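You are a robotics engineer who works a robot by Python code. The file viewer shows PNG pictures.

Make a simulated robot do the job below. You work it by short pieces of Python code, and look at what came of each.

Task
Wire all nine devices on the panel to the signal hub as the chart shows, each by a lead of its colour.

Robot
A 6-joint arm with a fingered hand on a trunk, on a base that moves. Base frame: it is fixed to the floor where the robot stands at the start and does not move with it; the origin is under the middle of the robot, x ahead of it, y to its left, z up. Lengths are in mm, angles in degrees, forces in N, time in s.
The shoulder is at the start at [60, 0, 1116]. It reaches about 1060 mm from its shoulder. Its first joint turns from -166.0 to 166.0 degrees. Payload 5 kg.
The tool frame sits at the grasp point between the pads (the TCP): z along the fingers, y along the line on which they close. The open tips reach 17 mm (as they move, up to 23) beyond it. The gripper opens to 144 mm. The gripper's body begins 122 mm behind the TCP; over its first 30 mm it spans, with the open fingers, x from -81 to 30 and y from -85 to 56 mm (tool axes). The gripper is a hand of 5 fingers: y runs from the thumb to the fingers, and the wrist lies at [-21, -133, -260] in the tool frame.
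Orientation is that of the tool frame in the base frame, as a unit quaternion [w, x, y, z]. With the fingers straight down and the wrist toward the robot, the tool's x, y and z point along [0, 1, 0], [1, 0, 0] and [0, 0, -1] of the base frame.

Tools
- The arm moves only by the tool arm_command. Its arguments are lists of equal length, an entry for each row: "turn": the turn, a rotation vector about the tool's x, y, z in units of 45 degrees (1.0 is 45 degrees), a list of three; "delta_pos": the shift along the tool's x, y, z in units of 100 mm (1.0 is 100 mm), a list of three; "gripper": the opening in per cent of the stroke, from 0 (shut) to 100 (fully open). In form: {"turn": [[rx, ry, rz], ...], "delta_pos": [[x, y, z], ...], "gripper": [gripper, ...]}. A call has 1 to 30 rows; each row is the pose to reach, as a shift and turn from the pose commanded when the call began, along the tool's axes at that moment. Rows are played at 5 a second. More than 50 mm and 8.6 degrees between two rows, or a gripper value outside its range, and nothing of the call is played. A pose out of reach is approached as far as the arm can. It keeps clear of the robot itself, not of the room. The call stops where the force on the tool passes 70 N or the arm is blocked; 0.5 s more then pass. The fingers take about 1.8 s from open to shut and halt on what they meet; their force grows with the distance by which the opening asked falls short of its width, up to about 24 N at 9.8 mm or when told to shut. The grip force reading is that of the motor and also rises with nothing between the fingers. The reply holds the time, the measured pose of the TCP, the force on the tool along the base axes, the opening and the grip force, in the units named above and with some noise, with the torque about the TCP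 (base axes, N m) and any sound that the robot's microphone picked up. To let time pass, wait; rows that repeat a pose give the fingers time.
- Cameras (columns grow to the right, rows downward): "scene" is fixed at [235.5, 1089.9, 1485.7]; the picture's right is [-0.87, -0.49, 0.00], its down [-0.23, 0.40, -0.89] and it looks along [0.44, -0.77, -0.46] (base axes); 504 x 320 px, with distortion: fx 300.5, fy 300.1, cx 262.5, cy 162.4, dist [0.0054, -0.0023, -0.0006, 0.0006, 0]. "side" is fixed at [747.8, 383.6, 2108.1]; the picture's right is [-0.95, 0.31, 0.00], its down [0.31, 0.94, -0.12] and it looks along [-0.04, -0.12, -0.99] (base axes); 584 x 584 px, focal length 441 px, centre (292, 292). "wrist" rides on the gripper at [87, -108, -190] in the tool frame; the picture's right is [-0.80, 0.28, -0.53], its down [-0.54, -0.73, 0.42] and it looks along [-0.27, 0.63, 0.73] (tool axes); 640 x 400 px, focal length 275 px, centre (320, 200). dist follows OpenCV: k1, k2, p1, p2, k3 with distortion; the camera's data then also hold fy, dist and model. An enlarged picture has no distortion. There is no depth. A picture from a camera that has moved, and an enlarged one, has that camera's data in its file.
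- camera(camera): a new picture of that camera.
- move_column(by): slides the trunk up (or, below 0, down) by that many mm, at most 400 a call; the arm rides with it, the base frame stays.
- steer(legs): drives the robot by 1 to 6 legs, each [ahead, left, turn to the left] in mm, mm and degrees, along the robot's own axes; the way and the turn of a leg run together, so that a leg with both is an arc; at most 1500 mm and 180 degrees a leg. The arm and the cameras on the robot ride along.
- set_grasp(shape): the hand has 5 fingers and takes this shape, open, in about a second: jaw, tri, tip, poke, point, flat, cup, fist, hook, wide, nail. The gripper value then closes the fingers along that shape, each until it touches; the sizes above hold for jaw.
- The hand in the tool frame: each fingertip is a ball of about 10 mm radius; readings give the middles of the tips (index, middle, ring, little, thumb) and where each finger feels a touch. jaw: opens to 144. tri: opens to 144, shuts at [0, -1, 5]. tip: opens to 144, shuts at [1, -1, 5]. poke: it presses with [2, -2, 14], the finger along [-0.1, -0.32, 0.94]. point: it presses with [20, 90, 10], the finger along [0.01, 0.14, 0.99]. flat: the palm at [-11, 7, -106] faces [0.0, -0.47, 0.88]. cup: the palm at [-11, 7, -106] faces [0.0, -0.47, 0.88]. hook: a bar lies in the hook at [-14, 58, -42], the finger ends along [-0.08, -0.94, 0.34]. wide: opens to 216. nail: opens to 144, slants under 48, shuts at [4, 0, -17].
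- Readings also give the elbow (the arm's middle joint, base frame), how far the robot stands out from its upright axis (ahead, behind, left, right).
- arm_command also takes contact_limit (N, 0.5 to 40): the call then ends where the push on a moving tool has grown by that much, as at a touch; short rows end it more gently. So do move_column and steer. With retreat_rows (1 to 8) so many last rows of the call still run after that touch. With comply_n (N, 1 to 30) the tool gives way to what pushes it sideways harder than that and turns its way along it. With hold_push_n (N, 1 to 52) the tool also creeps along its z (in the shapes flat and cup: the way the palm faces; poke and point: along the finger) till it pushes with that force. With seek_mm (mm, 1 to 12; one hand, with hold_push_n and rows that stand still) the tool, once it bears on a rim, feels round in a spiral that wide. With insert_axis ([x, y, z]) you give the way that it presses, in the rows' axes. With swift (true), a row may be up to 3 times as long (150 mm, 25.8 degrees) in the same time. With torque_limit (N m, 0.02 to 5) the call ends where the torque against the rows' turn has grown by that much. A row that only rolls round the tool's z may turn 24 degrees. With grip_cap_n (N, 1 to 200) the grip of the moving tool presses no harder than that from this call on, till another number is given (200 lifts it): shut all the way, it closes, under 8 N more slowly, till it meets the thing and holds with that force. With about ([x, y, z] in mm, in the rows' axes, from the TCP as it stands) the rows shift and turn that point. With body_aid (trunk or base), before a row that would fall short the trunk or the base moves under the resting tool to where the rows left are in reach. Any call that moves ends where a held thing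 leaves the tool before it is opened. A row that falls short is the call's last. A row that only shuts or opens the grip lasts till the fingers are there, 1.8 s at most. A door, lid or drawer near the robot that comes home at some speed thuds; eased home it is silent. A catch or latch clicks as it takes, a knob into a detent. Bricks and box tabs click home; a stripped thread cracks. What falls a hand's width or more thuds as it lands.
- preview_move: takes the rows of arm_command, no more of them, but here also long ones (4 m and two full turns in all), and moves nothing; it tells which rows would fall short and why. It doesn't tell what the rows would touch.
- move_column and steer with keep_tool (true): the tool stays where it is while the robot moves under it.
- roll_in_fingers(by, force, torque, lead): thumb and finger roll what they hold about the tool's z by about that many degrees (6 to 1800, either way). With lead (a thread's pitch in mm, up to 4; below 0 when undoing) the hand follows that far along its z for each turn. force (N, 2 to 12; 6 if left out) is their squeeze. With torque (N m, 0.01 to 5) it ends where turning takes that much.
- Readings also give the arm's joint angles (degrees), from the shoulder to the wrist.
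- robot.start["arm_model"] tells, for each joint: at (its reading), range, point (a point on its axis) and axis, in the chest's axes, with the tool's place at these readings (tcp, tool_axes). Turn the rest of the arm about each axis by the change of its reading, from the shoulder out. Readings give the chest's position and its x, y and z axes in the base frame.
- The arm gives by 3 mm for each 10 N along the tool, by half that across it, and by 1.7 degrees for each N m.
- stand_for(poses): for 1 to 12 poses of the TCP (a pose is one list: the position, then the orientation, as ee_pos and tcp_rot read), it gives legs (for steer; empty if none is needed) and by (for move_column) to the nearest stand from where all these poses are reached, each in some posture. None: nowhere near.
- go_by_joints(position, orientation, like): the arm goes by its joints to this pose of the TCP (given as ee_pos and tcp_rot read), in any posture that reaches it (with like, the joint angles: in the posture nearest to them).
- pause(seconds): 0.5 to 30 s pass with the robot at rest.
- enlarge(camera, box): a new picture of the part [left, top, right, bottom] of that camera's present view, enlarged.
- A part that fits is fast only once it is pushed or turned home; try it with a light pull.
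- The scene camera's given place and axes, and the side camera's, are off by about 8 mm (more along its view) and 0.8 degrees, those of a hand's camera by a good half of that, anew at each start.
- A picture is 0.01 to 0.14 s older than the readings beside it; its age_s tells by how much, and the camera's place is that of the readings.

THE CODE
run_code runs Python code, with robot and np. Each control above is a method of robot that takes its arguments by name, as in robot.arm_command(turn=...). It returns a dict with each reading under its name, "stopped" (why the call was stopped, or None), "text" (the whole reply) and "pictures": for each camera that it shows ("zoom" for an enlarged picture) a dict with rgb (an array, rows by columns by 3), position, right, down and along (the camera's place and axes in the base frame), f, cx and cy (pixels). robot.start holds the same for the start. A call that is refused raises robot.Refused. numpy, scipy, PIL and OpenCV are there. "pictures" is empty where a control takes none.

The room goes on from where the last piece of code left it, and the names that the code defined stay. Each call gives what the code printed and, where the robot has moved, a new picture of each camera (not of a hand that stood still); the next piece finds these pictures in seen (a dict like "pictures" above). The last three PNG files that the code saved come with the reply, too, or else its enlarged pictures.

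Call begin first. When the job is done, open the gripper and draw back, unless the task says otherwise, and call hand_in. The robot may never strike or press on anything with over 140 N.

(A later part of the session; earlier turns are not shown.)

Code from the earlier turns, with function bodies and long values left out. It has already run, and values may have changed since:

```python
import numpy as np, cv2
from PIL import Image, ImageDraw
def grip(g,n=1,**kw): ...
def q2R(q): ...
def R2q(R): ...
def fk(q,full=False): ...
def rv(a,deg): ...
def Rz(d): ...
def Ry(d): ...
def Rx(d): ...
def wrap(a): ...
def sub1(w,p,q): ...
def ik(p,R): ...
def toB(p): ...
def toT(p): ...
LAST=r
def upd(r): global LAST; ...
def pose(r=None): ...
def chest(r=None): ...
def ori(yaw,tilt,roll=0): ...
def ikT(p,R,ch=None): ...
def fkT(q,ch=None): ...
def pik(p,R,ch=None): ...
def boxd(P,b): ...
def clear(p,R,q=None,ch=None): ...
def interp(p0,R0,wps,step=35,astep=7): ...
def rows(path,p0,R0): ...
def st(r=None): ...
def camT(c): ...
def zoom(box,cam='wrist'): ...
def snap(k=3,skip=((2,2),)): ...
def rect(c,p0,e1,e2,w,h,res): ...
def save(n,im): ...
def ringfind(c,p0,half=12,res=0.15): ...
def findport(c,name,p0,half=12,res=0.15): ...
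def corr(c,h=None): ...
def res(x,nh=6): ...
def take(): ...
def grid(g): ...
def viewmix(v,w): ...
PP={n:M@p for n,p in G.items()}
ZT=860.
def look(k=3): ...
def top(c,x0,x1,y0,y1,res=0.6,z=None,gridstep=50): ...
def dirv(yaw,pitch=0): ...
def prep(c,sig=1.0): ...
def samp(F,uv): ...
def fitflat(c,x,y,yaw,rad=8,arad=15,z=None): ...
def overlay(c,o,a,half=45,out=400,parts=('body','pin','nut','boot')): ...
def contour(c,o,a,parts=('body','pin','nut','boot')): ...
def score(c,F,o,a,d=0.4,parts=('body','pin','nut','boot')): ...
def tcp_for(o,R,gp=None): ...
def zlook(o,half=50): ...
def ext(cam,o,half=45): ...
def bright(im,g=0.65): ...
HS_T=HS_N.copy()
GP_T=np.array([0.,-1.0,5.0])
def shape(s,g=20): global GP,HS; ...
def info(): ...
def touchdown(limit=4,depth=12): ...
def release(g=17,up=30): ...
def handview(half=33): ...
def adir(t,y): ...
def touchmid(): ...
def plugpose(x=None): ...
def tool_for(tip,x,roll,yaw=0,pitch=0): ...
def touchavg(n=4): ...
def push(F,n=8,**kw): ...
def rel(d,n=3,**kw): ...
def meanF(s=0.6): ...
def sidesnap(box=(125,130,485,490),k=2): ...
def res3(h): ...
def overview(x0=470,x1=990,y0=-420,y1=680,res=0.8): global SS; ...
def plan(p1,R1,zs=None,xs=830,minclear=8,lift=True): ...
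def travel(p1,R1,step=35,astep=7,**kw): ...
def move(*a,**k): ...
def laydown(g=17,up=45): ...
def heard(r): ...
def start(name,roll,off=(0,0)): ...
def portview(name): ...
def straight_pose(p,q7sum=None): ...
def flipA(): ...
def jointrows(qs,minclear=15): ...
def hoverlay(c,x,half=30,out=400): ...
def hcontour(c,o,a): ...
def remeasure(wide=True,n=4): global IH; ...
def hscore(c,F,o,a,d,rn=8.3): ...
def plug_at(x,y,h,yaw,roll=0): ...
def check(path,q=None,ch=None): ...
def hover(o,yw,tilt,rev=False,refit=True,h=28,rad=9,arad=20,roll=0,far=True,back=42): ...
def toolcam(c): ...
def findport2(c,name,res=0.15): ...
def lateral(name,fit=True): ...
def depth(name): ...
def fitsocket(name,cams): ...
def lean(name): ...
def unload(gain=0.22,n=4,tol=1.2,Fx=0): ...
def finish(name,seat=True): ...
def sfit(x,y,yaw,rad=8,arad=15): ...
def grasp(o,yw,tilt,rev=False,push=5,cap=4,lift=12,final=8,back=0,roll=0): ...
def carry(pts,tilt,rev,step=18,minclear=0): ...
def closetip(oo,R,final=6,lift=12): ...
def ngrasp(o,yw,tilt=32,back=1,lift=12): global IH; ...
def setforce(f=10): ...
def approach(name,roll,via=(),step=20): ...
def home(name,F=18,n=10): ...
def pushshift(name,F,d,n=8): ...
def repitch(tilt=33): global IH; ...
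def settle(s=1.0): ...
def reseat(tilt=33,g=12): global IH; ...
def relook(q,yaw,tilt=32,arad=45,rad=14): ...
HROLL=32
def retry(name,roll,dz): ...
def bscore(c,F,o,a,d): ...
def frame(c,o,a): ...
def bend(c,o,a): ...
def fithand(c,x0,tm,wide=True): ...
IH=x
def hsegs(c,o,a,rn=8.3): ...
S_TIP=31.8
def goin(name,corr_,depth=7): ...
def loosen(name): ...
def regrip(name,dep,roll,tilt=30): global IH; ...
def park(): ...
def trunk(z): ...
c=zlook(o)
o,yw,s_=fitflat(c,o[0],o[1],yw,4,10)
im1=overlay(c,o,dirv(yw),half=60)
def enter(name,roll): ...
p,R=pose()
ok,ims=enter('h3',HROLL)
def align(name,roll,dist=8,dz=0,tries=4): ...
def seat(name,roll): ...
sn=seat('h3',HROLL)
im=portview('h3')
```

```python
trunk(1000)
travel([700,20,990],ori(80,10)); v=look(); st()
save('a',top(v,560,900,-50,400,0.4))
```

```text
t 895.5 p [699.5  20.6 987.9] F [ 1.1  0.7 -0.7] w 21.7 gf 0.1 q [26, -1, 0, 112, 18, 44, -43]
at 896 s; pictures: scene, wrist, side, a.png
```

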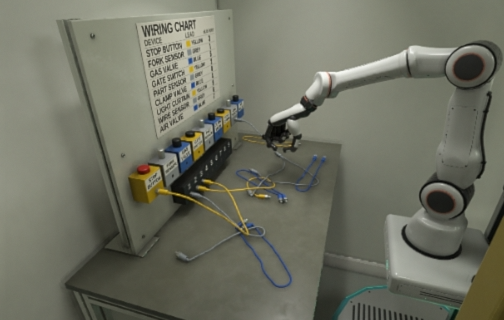

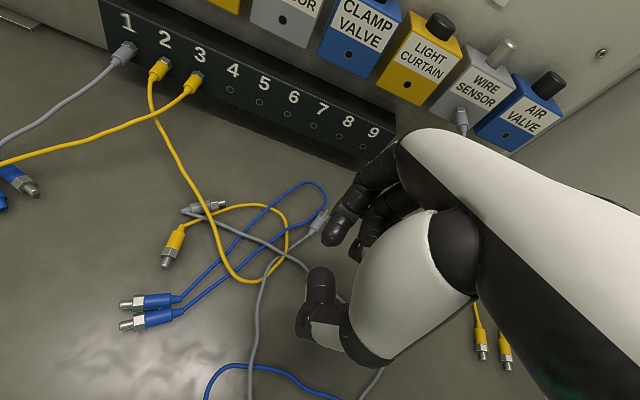

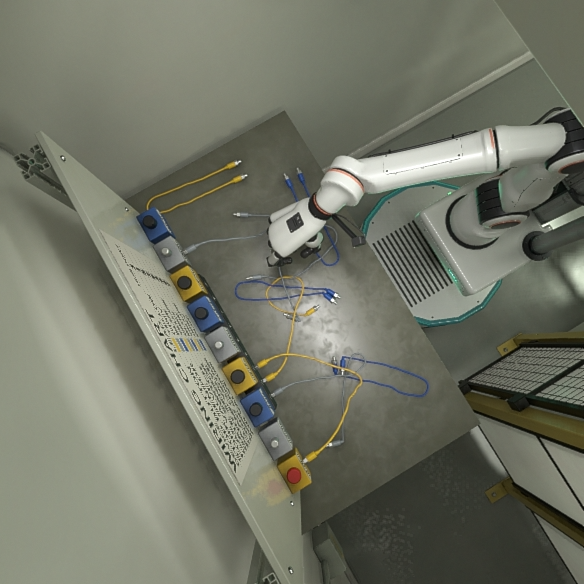

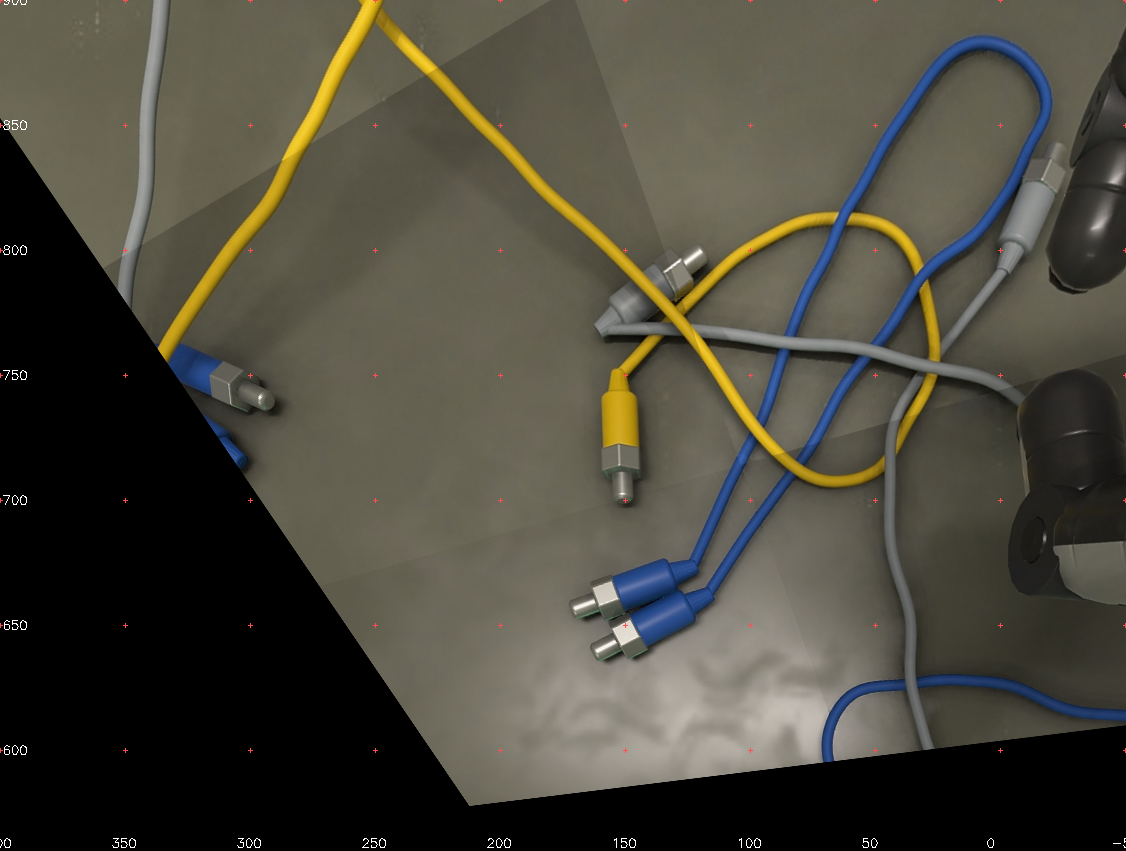

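```python
park()
im=overview(480,1060,-430,650,1.0)
print(type(im), getattr(im,'shape',None))
save('ov.png',im)
```

```text
<class 'numpy.ndarray'> (581, 1081, 3)
at 900 s; pictures: scene, wrist, side, ov.png.png
```

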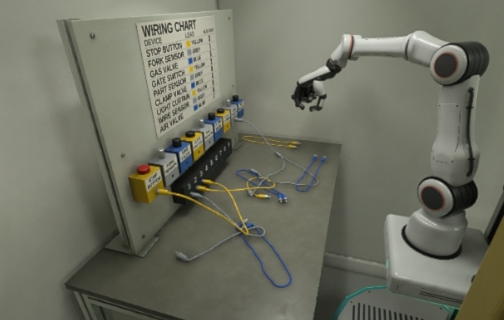

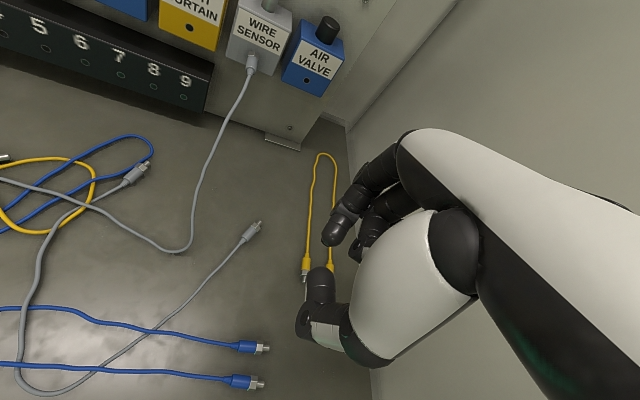

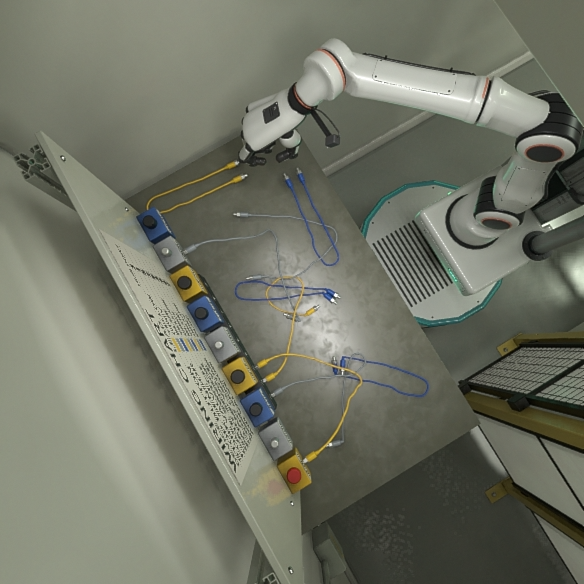

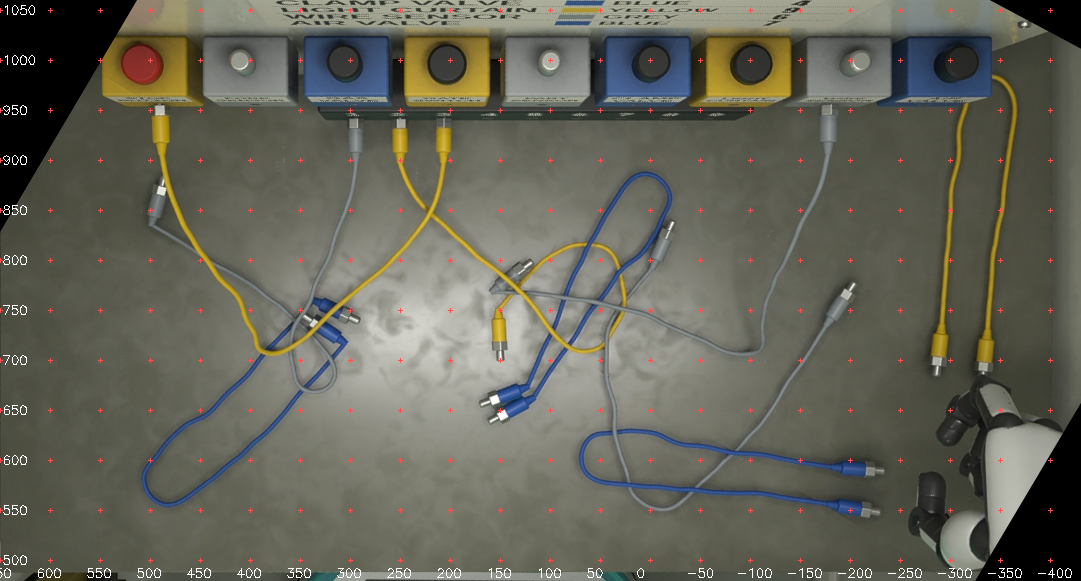

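```python
save('a',top(SS,600,900,-50,200,0.3))
save('b',top(v,600,900,-50,200,0.3))
```

```text
at 900 s; pictures: a.png, b.png
```

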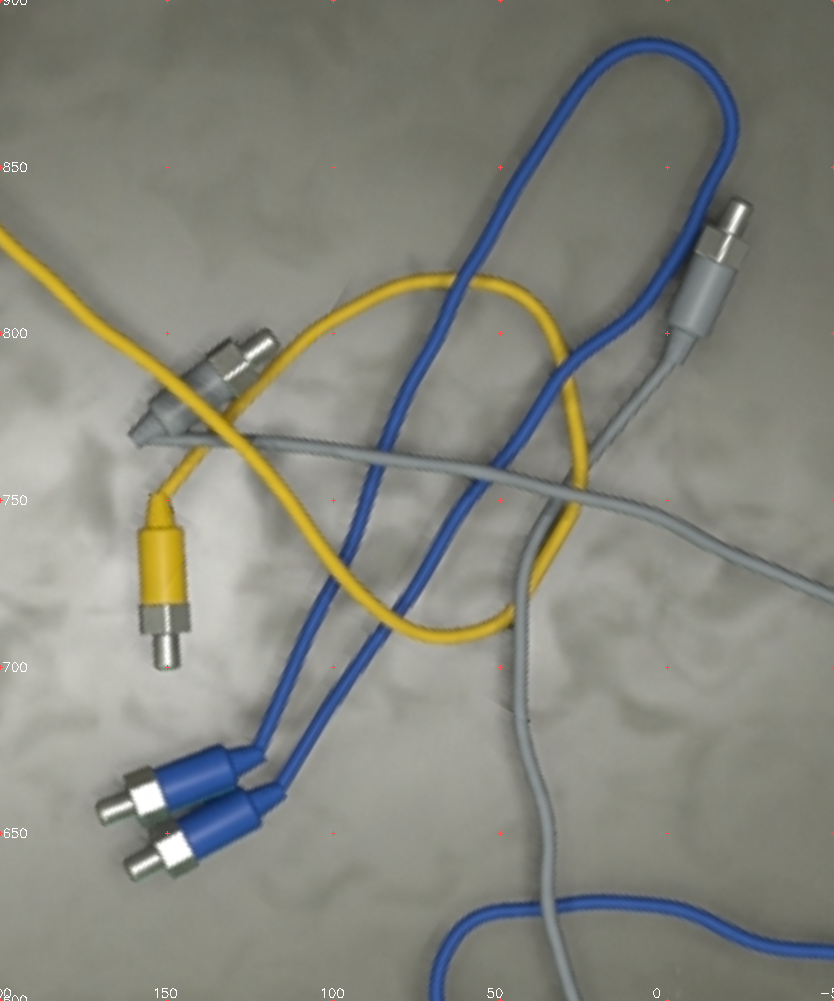

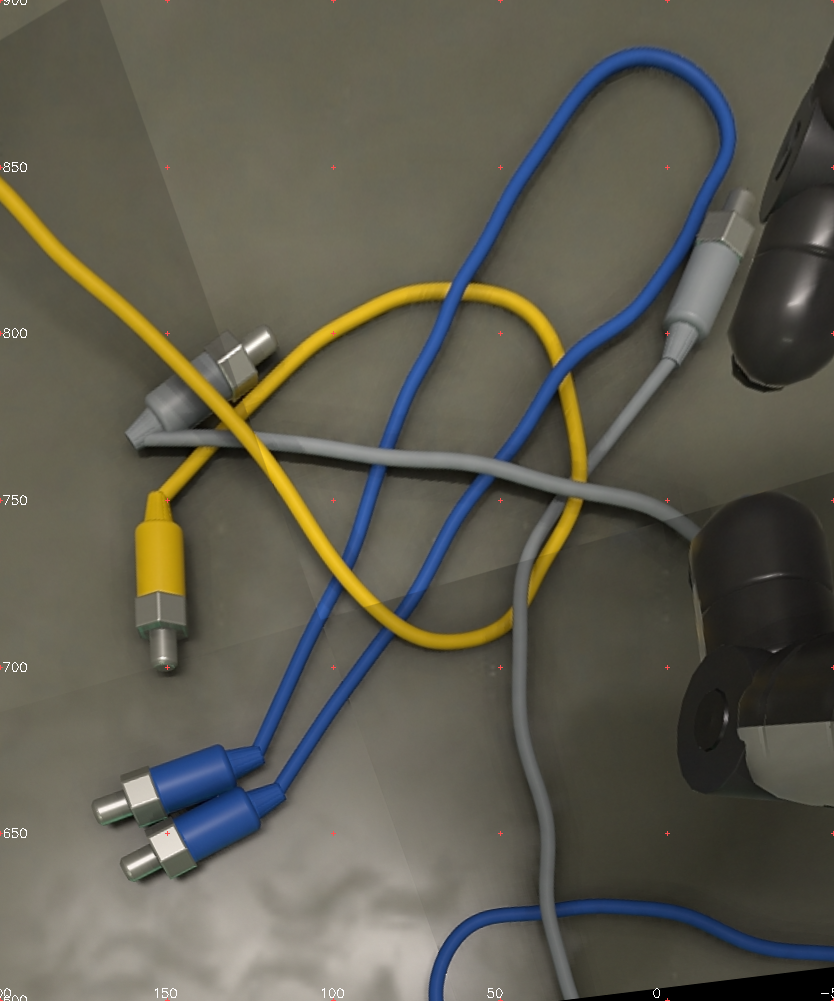

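```python
def save(n,im): Image.fromarray(im).save('/tmp/'+n.replace('.png','')+'.png')
travel([640,190,980],ori(90,0))
upd(robot.set_grasp(shape='poke')); HS,GP=HS_T,GP_T
print(LAST.keys()); print(LAST['text'])
```

```text
dict_keys(['stopped', 'text', 'clock', 'ee_pos', 'tcp_rot', 'contact_force', 'torque', 'gripper_width', 'gripper_force', 'shape', 'fingertips', 'joint angles', 'elbow', 'trunk travel left (down, up)', 'robot x, y, heading', 'stands out', 'chest position', 'chest axes', 'pictures'])
clock: 905.3
ee_pos: [584.5, 329.4, 978.1]
tcp_rot: [-0.001, 0.624, 0.782, 0.002]
contact_force: [-1.2, -0.4, 0.3]
torque: [-0.04, 0.01, 0.01]
gripper_width: 0.0
gripper_force: 0.0
shape: poke
fingertips: [[2.8, 4.1, 4.7], [-13.0, -4.4, -60.9], [-35.6, -9.9, -70.1], [-53.4, -12.8, -81.5], [12.9, -0.9, -54.5]]
joint angles: [-0.8, -15.6, 0.0, 127.0, -9.7, 36.7, -8.7]
elbow: [71.5, 186.3, 1351.8]
trunk travel left (down, up): [-409.0, 181.0]
robot x, y, heading: [69.6, 187.0, 12.3]
stands out: [595.0, 319.0, 319.0, 319.0]
chest position: [69.8, 187.4, 999.9]
chest axes: [[0.9765, 0.2154, -0.0003], [-0.2154, 0.9765, -0.0004], [0.0002, 0.0005, 1.0]]
at 905 s; pictures: scene, wrist, side
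```

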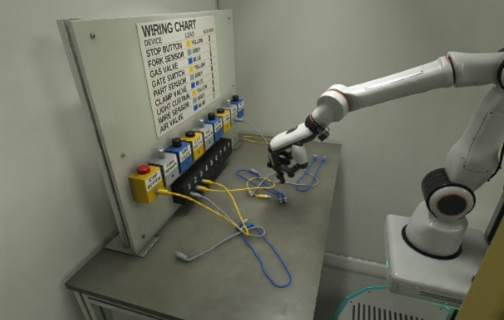

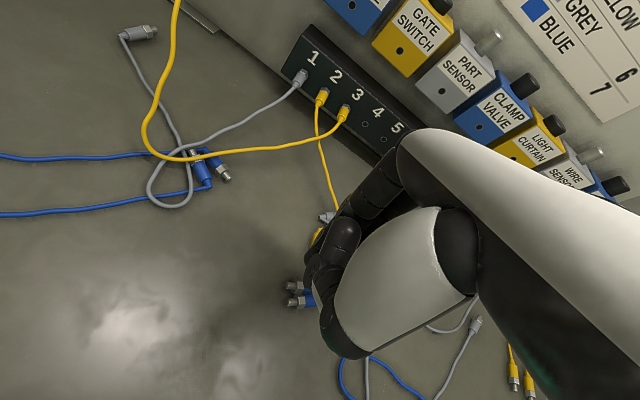

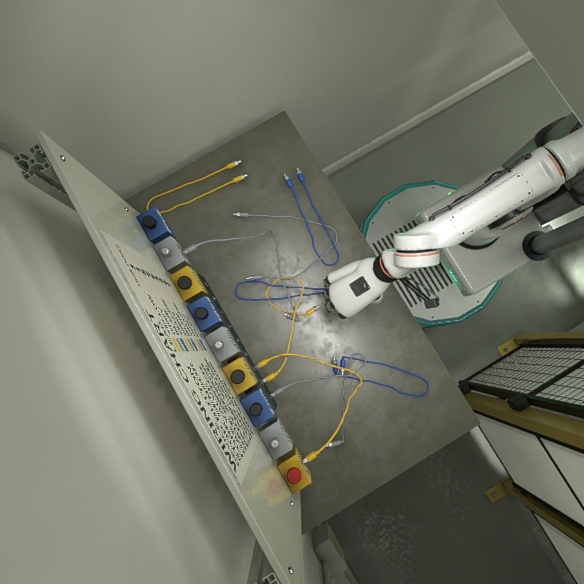

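```python
PB=np.array([2.8,4.1,4.7])
oa,ya,_=fitflat(v,667,143,110,4,10); ob,yb,_=fitflat(v,652,135,118,4,10); print(oa,ya,ob,yb)
Rk=ori(90,0)
def pk(x,y,h,R=None):
    R=Rk if R is None else R
    return (np.array([x,y,ZT+h])-R@PB,R)
ta=oa+dirv(ya)*S_TIP; tb=ob+dirv(yb)*S_TIP; m=(ta+tb)/2; ax=dirv((ya+yb)/2); lat=(tb-ta)/np.linalg.norm(tb-ta); print(ta,tb,np.linalg.norm(ta-tb))
s=m+ax*16
move([pk(s[0],s[1],40)],step=20,minclear=-20); settle(0.6)
move([pk(s[0],s[1],8)],step=2,force=True,contact_limit=3); settle(0.5)
p,R=pose(); b=p+R@PB; print('ball',b,b[2]-ZT); hb=b[2]-ZT+2.5
rel([0,0,2.5],1); settle(0.5); p,R=pose(); print((p+R@PB)-[0,0,ZT],meanF())
```

```text
[666.67 141.59 867.5 ] 109.58739619124026 [653.22 134.51 867.5 ] 117.18828566772964
[656.01 171.55 867.5 ] [638.69 162.79 867.5 ] 19.408151201361502
ball [643.   180.99 871.41] 11.41220249572882
[640.92 180.04  13.6 ] [-0.27  0.27  0.52]
at 914 s; pictures: scene, wrist, side
```

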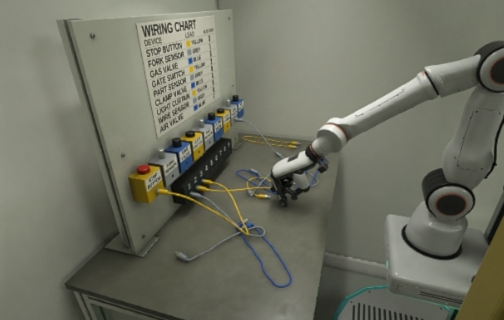

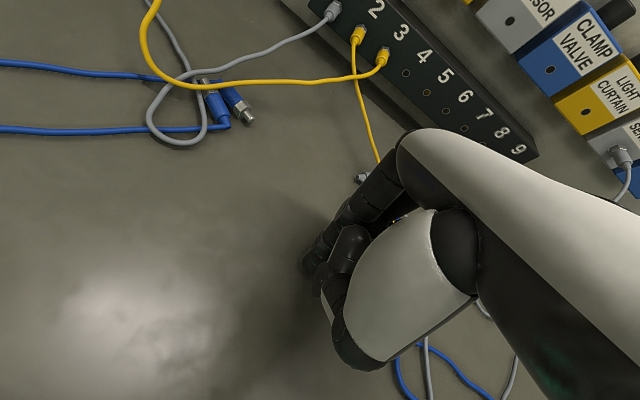

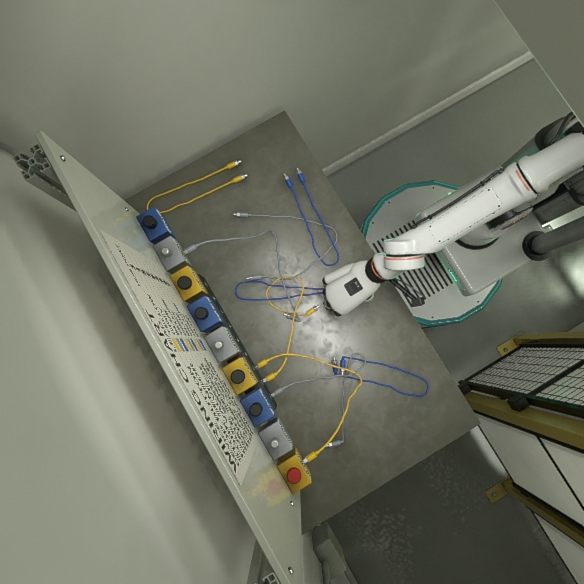

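```python
def sc(p,half=60,out=None):
    return bright(ext('scene',np.asarray(p,float),half)['rgb'])
i0=sc([650,150,870])
s1=m+ax*0
move([pk(s1[0],s1[1],12.7)],step=3,force=True,contact_limit=4); settle(0.5); st()
i1=sc([650,150,870])
s2=m-ax*8+lat*6
move([pk(s2[0],s2[1],12.7)],step=3,force=True,contact_limit=4); settle(0.5); st()
i2=sc([650,150,870])
save('a',np.vstack([i0,i1,i2]))
```

```text
t 915.8 p [644.3 165.4 877.3] F [-0.1 -0.1 -1.4] w 0.0 gf 0.0 q [4, -8, 0, 135, 7, 18, -19]
t 917.4 p [642.1 154.3 876.3] F [-0.3  0.5  0.3] w 0.0 gf 0.0 q [5, -8, 0, 136, 7, 18, -21]
at 917 s; pictures: scene, wrist, side, a.png
```

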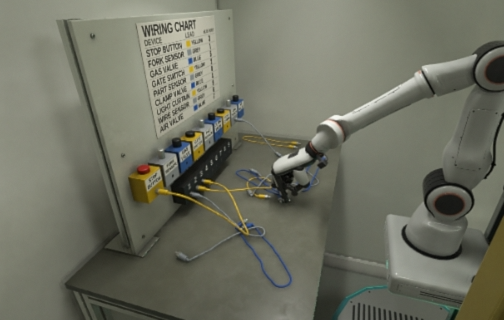

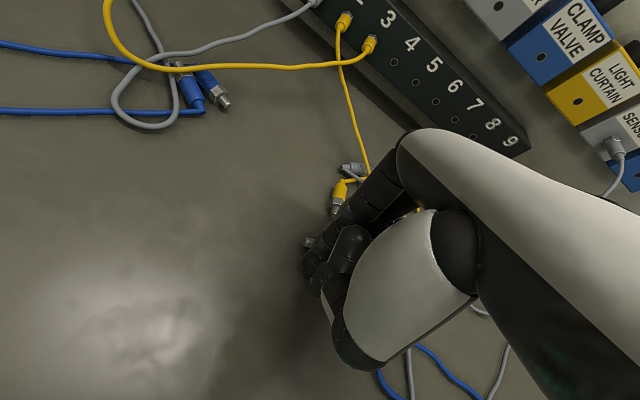

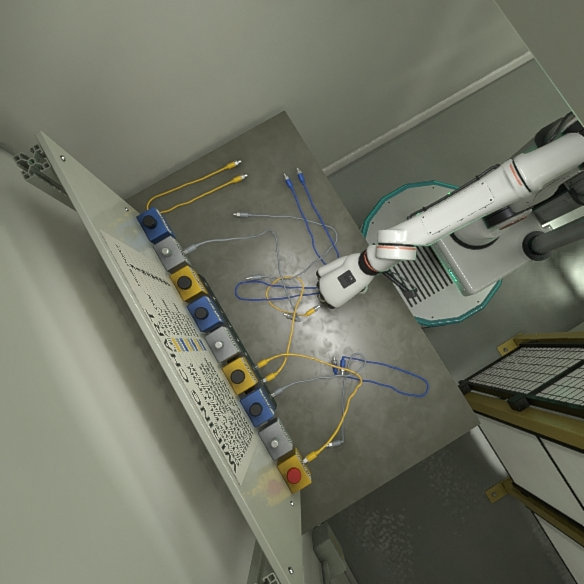

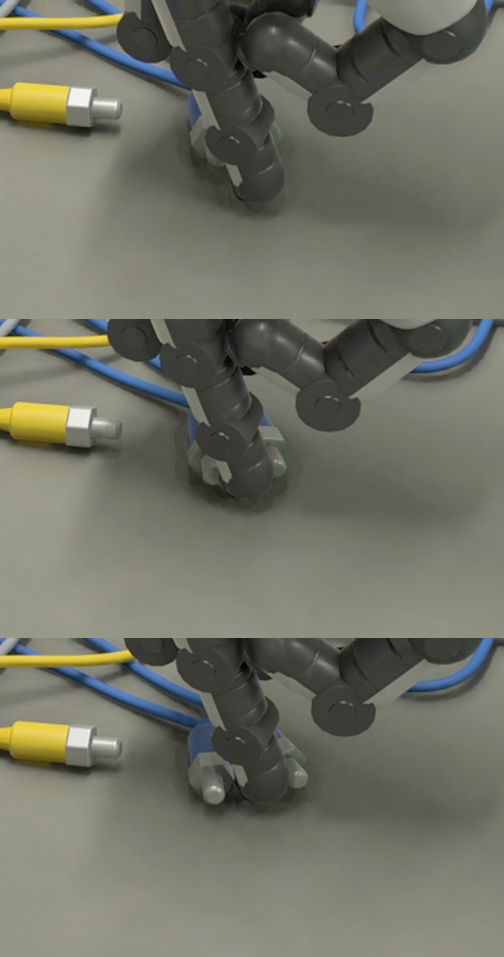

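```python
ims=[]
for x,y in ((648,138),(642,126),(622,121)):
    move([pk(x,y,12.7)],step=3,force=True,contact_limit=4); settle(0.5); st(); ims.append(sc([640,140,870]))
save('a',np.vstack(ims))
```

```text
t 920.0 p [641.6 135.2 879.9] F [-0.4  0.7  0.3] w 0.0 gf 0.0 q [8, -8, 0, 135, 13, 20, -30]
t 921.9 p [639.4 123.3 876. ] F [ 0.5 -0.  -0.1] w 0.0 gf 0.1 q [10, -8, 0, 135, 18, 20, -36]
t 925.0 p [618.5 118.7 878.6] F [ 0.1  0.4 -0.1] w 0.0 gf 0.1 q [12, -11, 0, 138, 19, 21, -38]
at 925 s; pictures: scene, wrist, side, a.png
```

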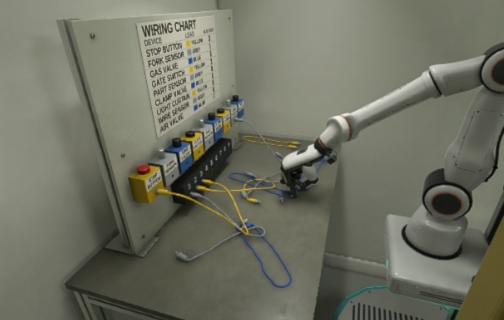

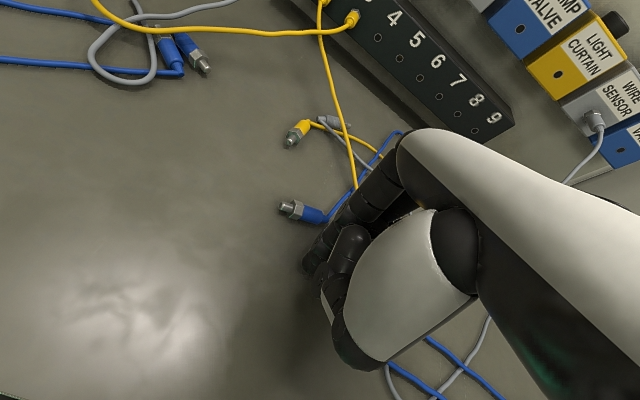

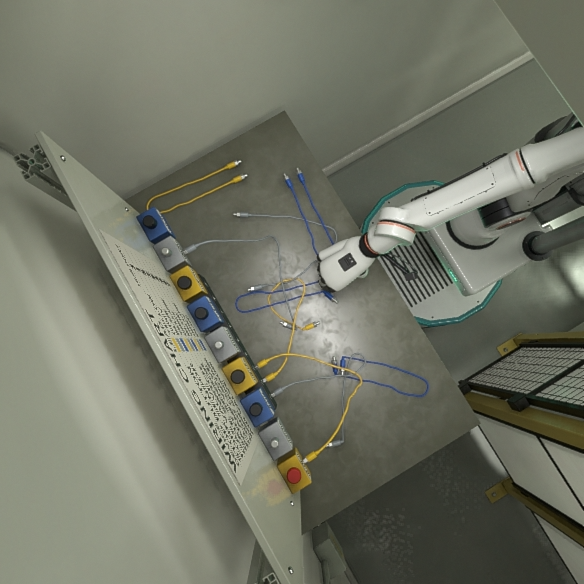

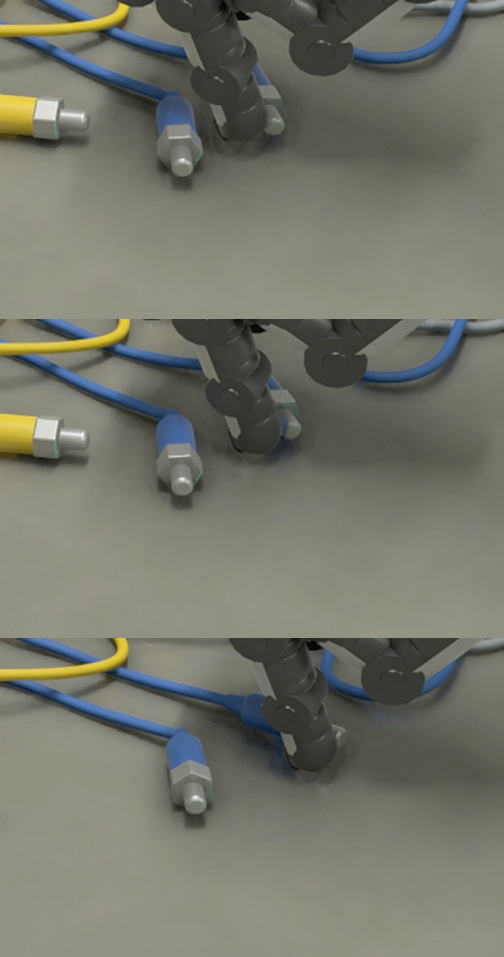

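```python
p,R=pose(); move([(p+[0,6,10],R),(p+[0,6,90],R)],step=20,minclear=-20)
shape('nail',15)
travel([690,20,990],ori(80,10)); v=look()
save('a',top(v,540,900,-60,260,0.4))
```

```text
at 934 s; pictures: scene, wrist, side, a.png
```

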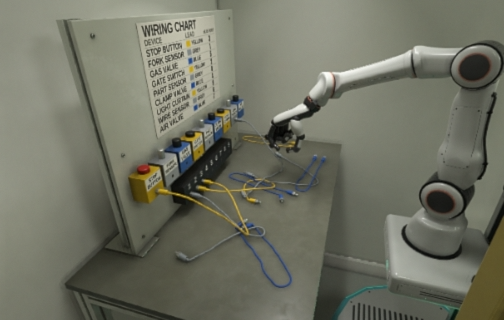

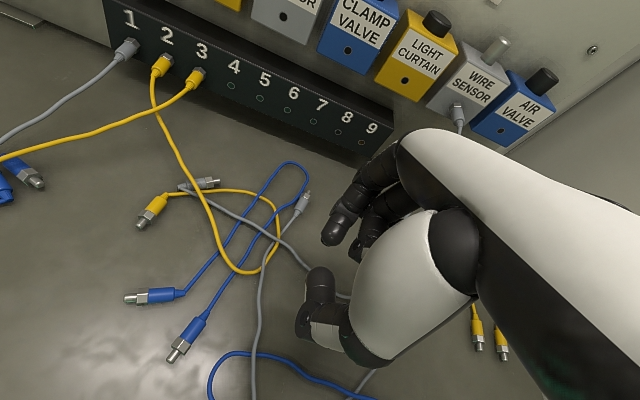

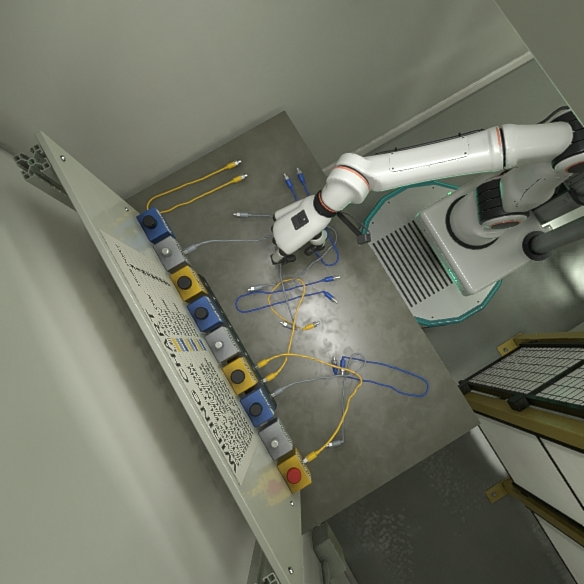

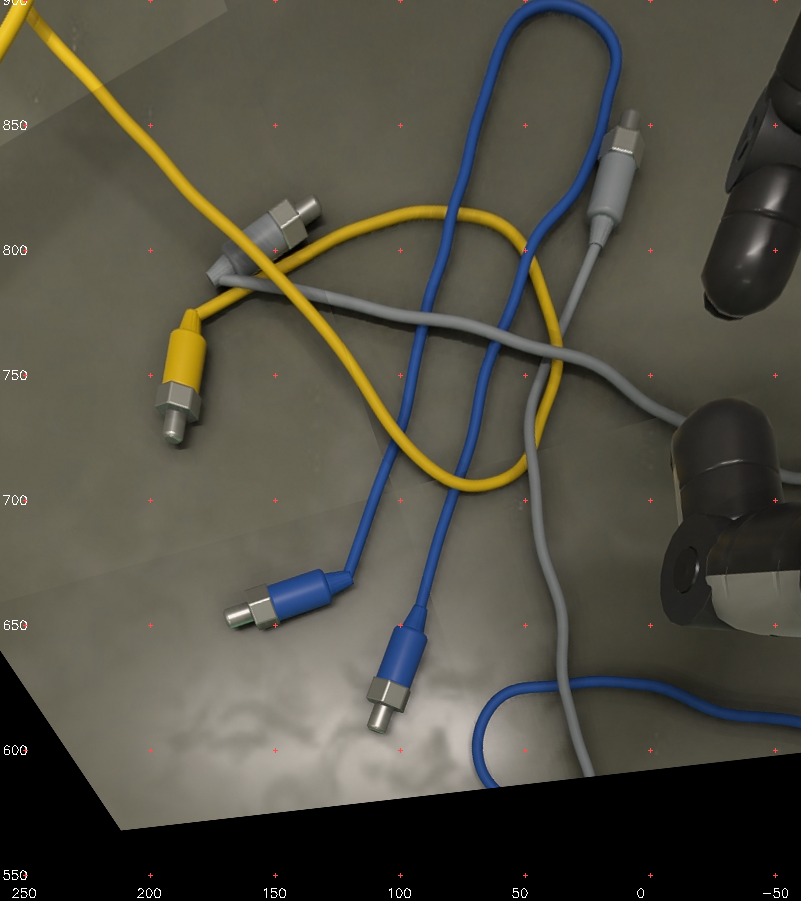

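```python
o,yw,_=fitflat(v,661,141,108,6,15); print(o,yw)
o,yw,im=hover(o,yw,31)
save('a',im); st()
```

```text
[662.55 139.65 867.5 ] 108.55397525164237
fit [663.18 139.25 867.5 ] 108.0 1.07
t 938.4 p [675.4 102.9 882. ] F [-0.  -0.2  1.1] w 22.1 gf 0.1 q [30, 19, 0, 110, 37, 71, -92]
at 938 s; pictures: scene, wrist, side, a.png
```

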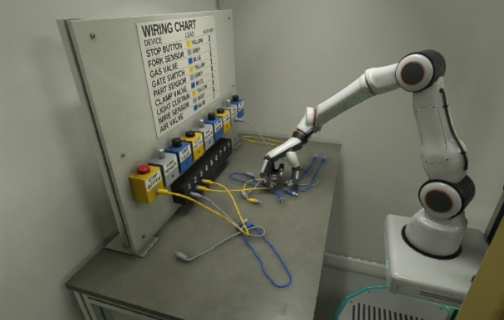

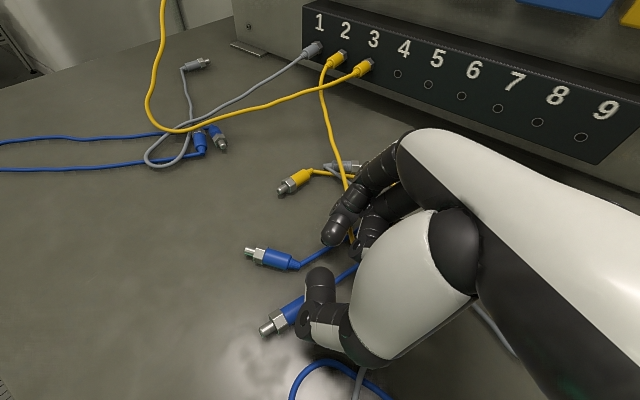

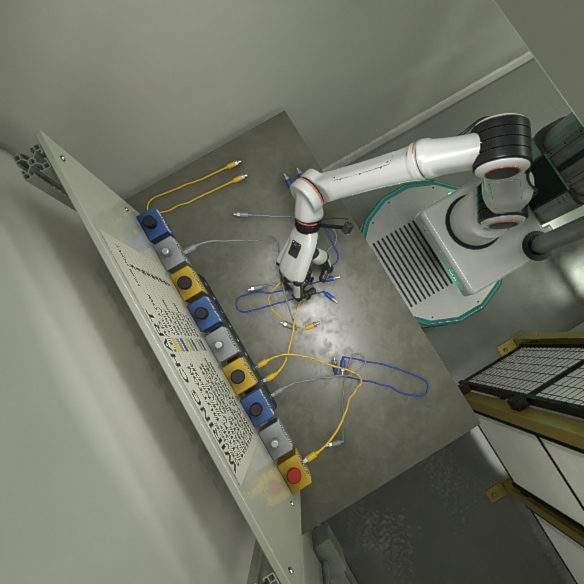

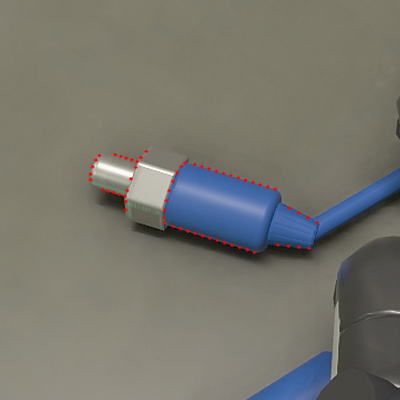

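```python
ok=ngrasp(o,yw,tilt=31,back=1); print(ok)
if ok:
    print(setforce()); save('a',remeasure(n=3))
```

```text
pinch centre [663.94 140.33 878.  ] err [ 1.8  -1.06] [None, None, None, None, [-11.0, -50.4, -22.6]]
TOO HIGH
False
at 946 s; pictures: scene, wrist, side
```

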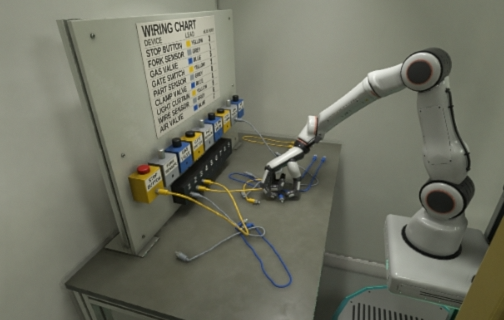

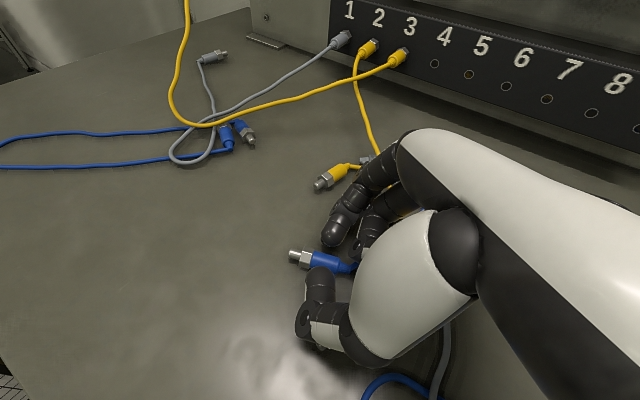

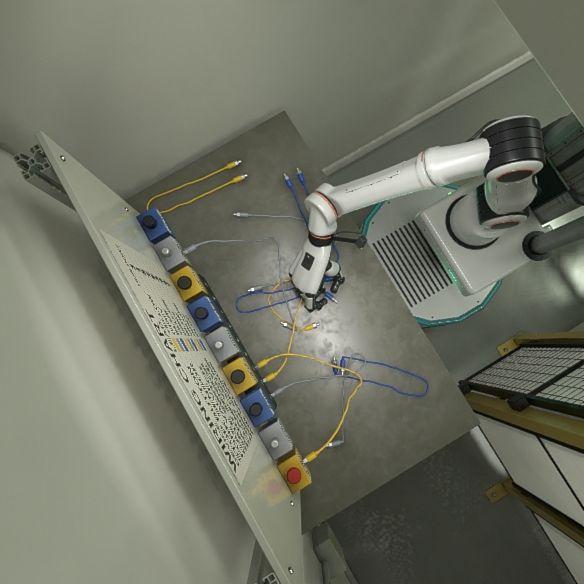

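```python
rel([0,0,16],3); settle(0.6)
c=zlook(o); o2,yw2,s_=fitflat(c,o[0],o[1],yw,4,10); print(o2,yw2,s_)
ok=ngrasp(o2,yw2-12,tilt=30,back=0); print(ok)
if ok:
    print(setforce()); save('a',remeasure(n=3))
```

```text
[662.38 139.32 867.5 ] 108.14215992550625 0.7845661055458627
pinch centre [662.63 139.6  872.6 ] err [ 0.25 -0.28] None
  w 5.0 gf 19.9 touch [[4.3, 5.6, -13.8], None, None, None, [5.3, -9.0, -11.1]] meanF [ 0.1 -0.  -0.5] snd []
True
10.8
  bend -2.8 +- 1.1 k 0.62 in hand [  0.69  -1.95 -13.32  28.66  -2.56] 0.89 touch [  3.3  -1.4 -14. ] 13.0 w 6.3 9.9
at 963 s; pictures: scene, wrist, side, a.png
```

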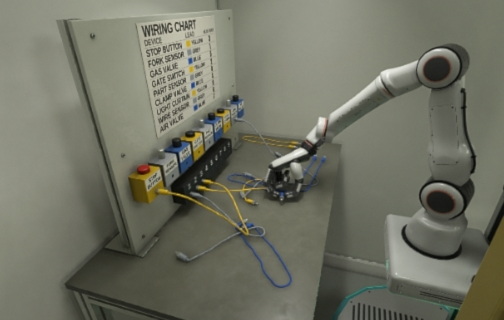

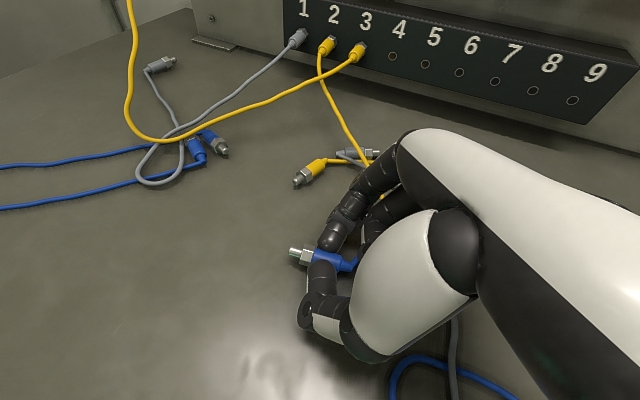

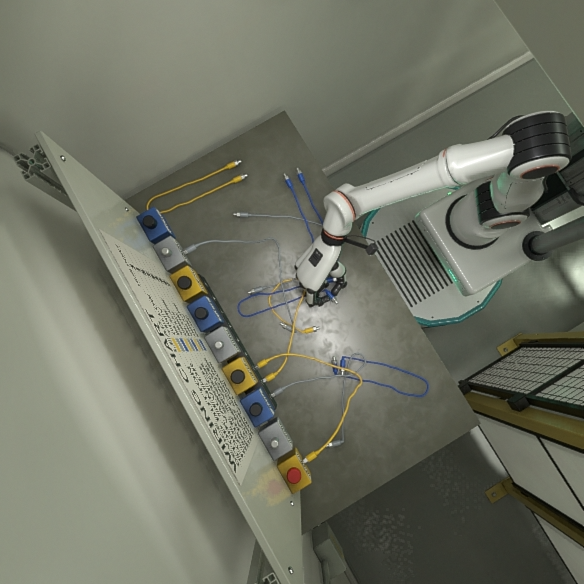

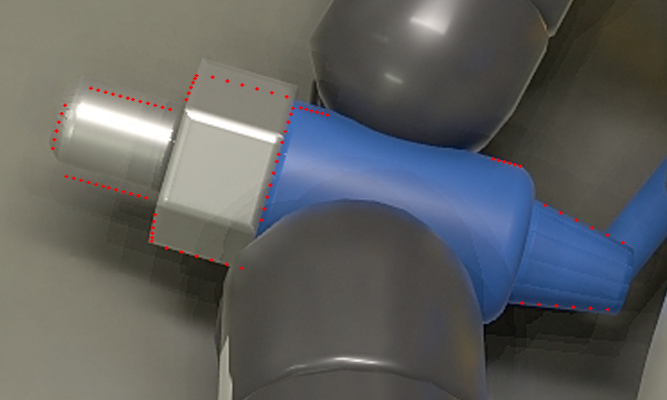

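```python
for P in [(620,190,40,96),(560,250,50,80),(530,300,60,60),(500,330,70,60),(500,330,150,40),(520,330,200,20)]:
    print(P,pik(*plug_at(*P)), clear(*plug_at(*P)))
move([plug_at(650,160,35,96),plug_at(600,200,45,90),plug_at(550,250,55,70)],step=12,minclear=-3); settle(0.6); info(); st()
save('a',overview(480,950,-120,520,0.7))
```

```text
(620, 190, 40, 96) [([20, -3, 136, 55, 47, -78], 11), ([20, -3, 136, -101, -47, 127], 11)] (35.7, 'table', 3)
(560, 250, 50, 80) [([5, -25, 153, 56, 23, -43], -6), ([5, -25, 153, -112, -23, 149], -6)] (45.7, 'table', 3)
(530, 300, 60, 60) [([-28, -35, 157, -59, 28, 104], -10), ([-28, -35, 157, 135, -28, -62], -10)] (55.7, 'table', 3)
(500, 330, 70, 60) [([-40, -39, 158, -63, 41, 109], -11), ([-40, -39, 158, 138, -41, -50], -11)] (68.2, 'table', 3)
(500, 330, 150, 40) [([-53, -35, 144, -70, 76, 113], 3), ([-53, -35, 144, 152, -76, -24], 3)] (146.0, 'table', 3)
(520, 330, 200, 20) [([-55, -23, 128, -76, 98, 117], 19), ([-55, -23, 128, 164, -98, -3], 0)] (195.7, 'table', 3)
Traceback (most recent call last):
  File "code128", line 3, in <module>
    move([plug_at(650,160,35,96),plug_at(600,200,45,90),plug_at(550,250,55,70)],step=12,minclear=-3); settle(0.6); info(); st()
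    ~~~~^^^^^^^^^^^^^^^^^^^^^^^^^^^^^^^^^^^^^^^^^^^^^^^^^^^^^^^^^^^^^^^^^^^^^^^^^^^^^^^^^^^^^^^^^^^^
  File "code48", line 36, in move
    with contextlib.redirect_stdout(f): r=_move(*a,**k)
                                          ~~~~~^^^^^^^^
  File "code10", line 41, in move
    if not force and (not c['ok'] or c['clear'][0]<minclear): raise RuntimeError(str(c))
                                                              ^^^^^^^^^^^^^^^^^^^^^^^^^^
RuntimeError: {'ok': False, 'margin': -10, 'jump': 28, 'q6': 14, 'clear': (19.1, 'table', 3), 'q': array([ -3., -32.,   0., 157.,  25.,  14.,   6.])}
at 963 s; pictures: none, as the robot has not moved
```

```python
def chz(z):
    c=chest(); p=np.array(c[0],float).copy(); p[2]=z; return (p,)+tuple(c[1:])
for z in (1000,1080,1160):
  for P in [(600,200,45,96),(550,250,55,100),(550,250,55,120),(520,300,60,120),(500,330,70,110),(500,330,150,100),(520,330,150,60),(560,300,150,30)]:
    print(z,P,pik(*plug_at(*P),ch=chz(z))[:2])
```

```text
1000 (600, 200, 45, 96) [([19, -7, 139, 55, 47, -77], 8), ([19, -7, 139, -101, -47, 128], 8)]
1000 (550, 250, 55, 100) [([14, -17, 146, 52, 47, -72], 1), ([14, -17, 146, -104, -47, 132], 1)]
1000 (550, 250, 55, 120) [([16, -6, 136, 41, 64, -90], 11), ([16, -6, 136, -104, -64, 125], 11)]
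1000 (520, 300, 60, 120) [([9, -13, 142, 44, 59, -83], 5), ([9, -13, 142, -104, -59, 129], 5)]
1000 (500, 330, 70, 110) [([1, -25, 150, 48, 47, -64], -3), ([1, -25, 150, -108, -47, 140], -3)]
1000 (500, 330, 150, 100) [([-3, -38, 145, 29, 48, -31], 2), ([-3, -38, 145, -126, -48, 173], -1)]
1000 (520, 330, 150, 60) [([-36, -41, 147, -52, 48, 88], 0), ([-36, -41, 147, 153, -48, -67], 0)]
1000 (560, 300, 150, 30) [([-43, -25, 138, -71, 73, 117], 9), ([-43, -25, 138, 150, -73, -22], 9)]
1080 (600, 200, 45, 96) [([19, 4, 142, 73, 42, -98], 5), ([19, 4, 142, -85, -42, 104], 5)]
1080 (550, 250, 55, 100) [([14, -5, 150, 73, 41, -96], -3), ([14, -5, 150, -85, -41, 106], -3)]
1080 (550, 250, 55, 120) [([16, 5, 139, 53, 57, -103], 8), ([16, 5, 139, -97, -57, 107], 8)]
1080 (520, 300, 60, 120) [([9, -2, 146, 59, 52, -99], 1), ([9, -2, 146, -94, -52, 108], 1)]
1080 (500, 330, 70, 110) [([1, -13, 154, 71, 40, -89], -7), ([1, -13, 154, -88, -40, 112], -7)]
1080 (500, 330, 150, 100) [([-3, -31, 154, 47, 36, -47], -7), ([-3, -31, 154, -114, -36, 152], -7)]
1080 (520, 330, 150, 60) [([-36, -35, 156, -63, 36, 110], -9), ([-36, -35, 156, 135, -36, -52], -9)]
1080 (560, 300, 150, 30) [([-43, -18, 145, -74, 63, 133], 2), ([-43, -18, 145, 140, -63, -12], 2)]
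1160 (600, 200, 45, 96) [([19, 18, 142, 92, 43, -121], 5), ([19, 18, 142, -66, -43, 81], 5)]
1160 (550, 250, 55, 100) [([14, 12, 150, 95, 43, -124], -3), ([14, 12, 150, -62, -43, 78], -3)]
1160 (550, 250, 55, 120) [([16, 18, 139, 66, 52, -119], 8), ([16, 18, 139, -86, -52, 88], 8)]
1160 (520, 300, 60, 120) [([9, 13, 146, 76, 49, -121], 1), ([9, 13, 146, -78, -49, 85], 1)]
1160 (500, 330, 70, 110) [([1, 5, 155, 97, 42, -122], -8), ([1, 5, 155, -61, -42, 80], -8)]
1160 (500, 330, 150, 100) [([-3, -18, 159, 82, 30, -83], -12), ([-3, -18, 159, -83, -30, 113], -12)]
1160 (520, 330, 150, 60) [([-36, -21, 161, -96, 29, 150], -14), ([-36, -21, 161, 99, -29, -15], -14)]
1160 (560, 300, 150, 30) [([-43, -7, 149, -84, 54, 154], -2), ([-43, -7, 149, 125, -54, 3], -2)]
at 963 s; pictures: none, as the robot has not moved
```

```python
move([plug_at(650,160,35,96),plug_at(600,200,45,108),plug_at(550,250,55,120),plug_at(520,300,60,126)],step=12,minclear=-3); settle(0.6); info(); st()
save('a',overview(480,950,-120,520,0.7))
```

```text
w 6.3 gf 10.0 touch [[3.5, 5.1, -14.3], None, None, None, [4.4, -7.2, -13.8]] meanF [ 0.1  0.6 -0.1] snd []
t 969.1 p [520.3 306.8 910.1] F [-0.2  0.6 -0.5] w 6.3 gf 10.0 q [9, -10, 0, 139, 41, 64, -87]
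at 969 s; pictures: scene, wrist, side, a.png
```

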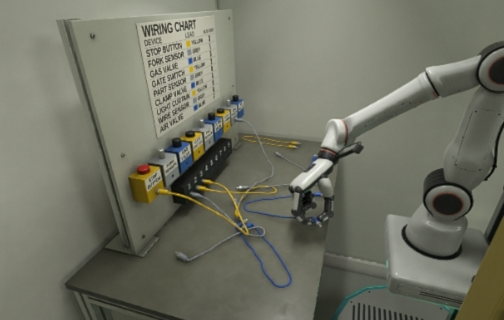

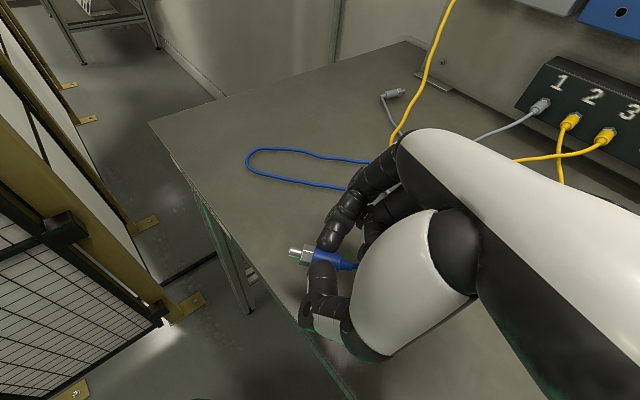

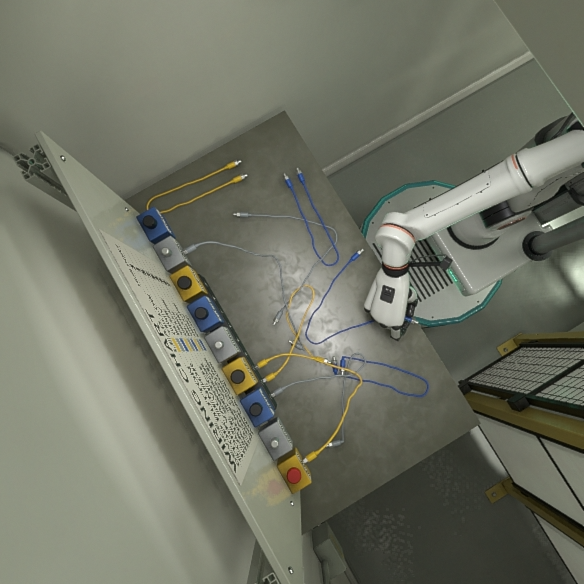

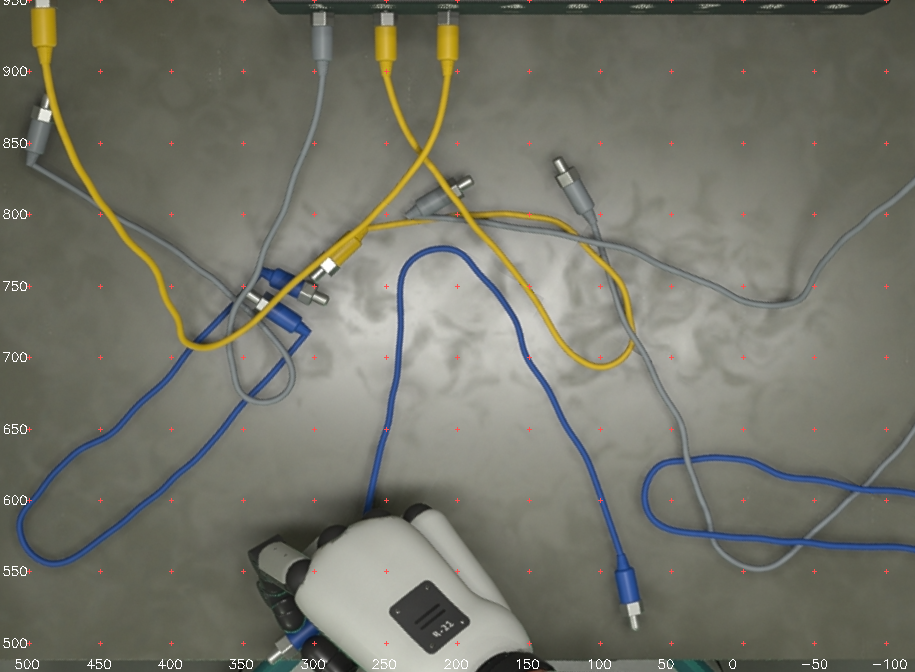

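```python
move([plug_at(560,300,120,120),plug_at(640,290,200,90),plug_at(720,260,220,60)],step=15,minclear=0); settle(0.6); info(); st()
save('a',overview(460,950,-120,520,0.7))
```

```text
w 5.8 gf 10.1 touch [[3.4, 5.9, -14.0], None, None, None, [3.8, -8.0, -14.6]] meanF [-0.   0.1 -0.1] snd []
t 974.3 p [ 723.8  266.  1068.2] F [ 0.   0.  -0.5] w 5.8 gf 10.1 q [-8, -13, 0, 118, -20, 35, 49]
at 974 s; pictures: scene, wrist, side, a.png
```

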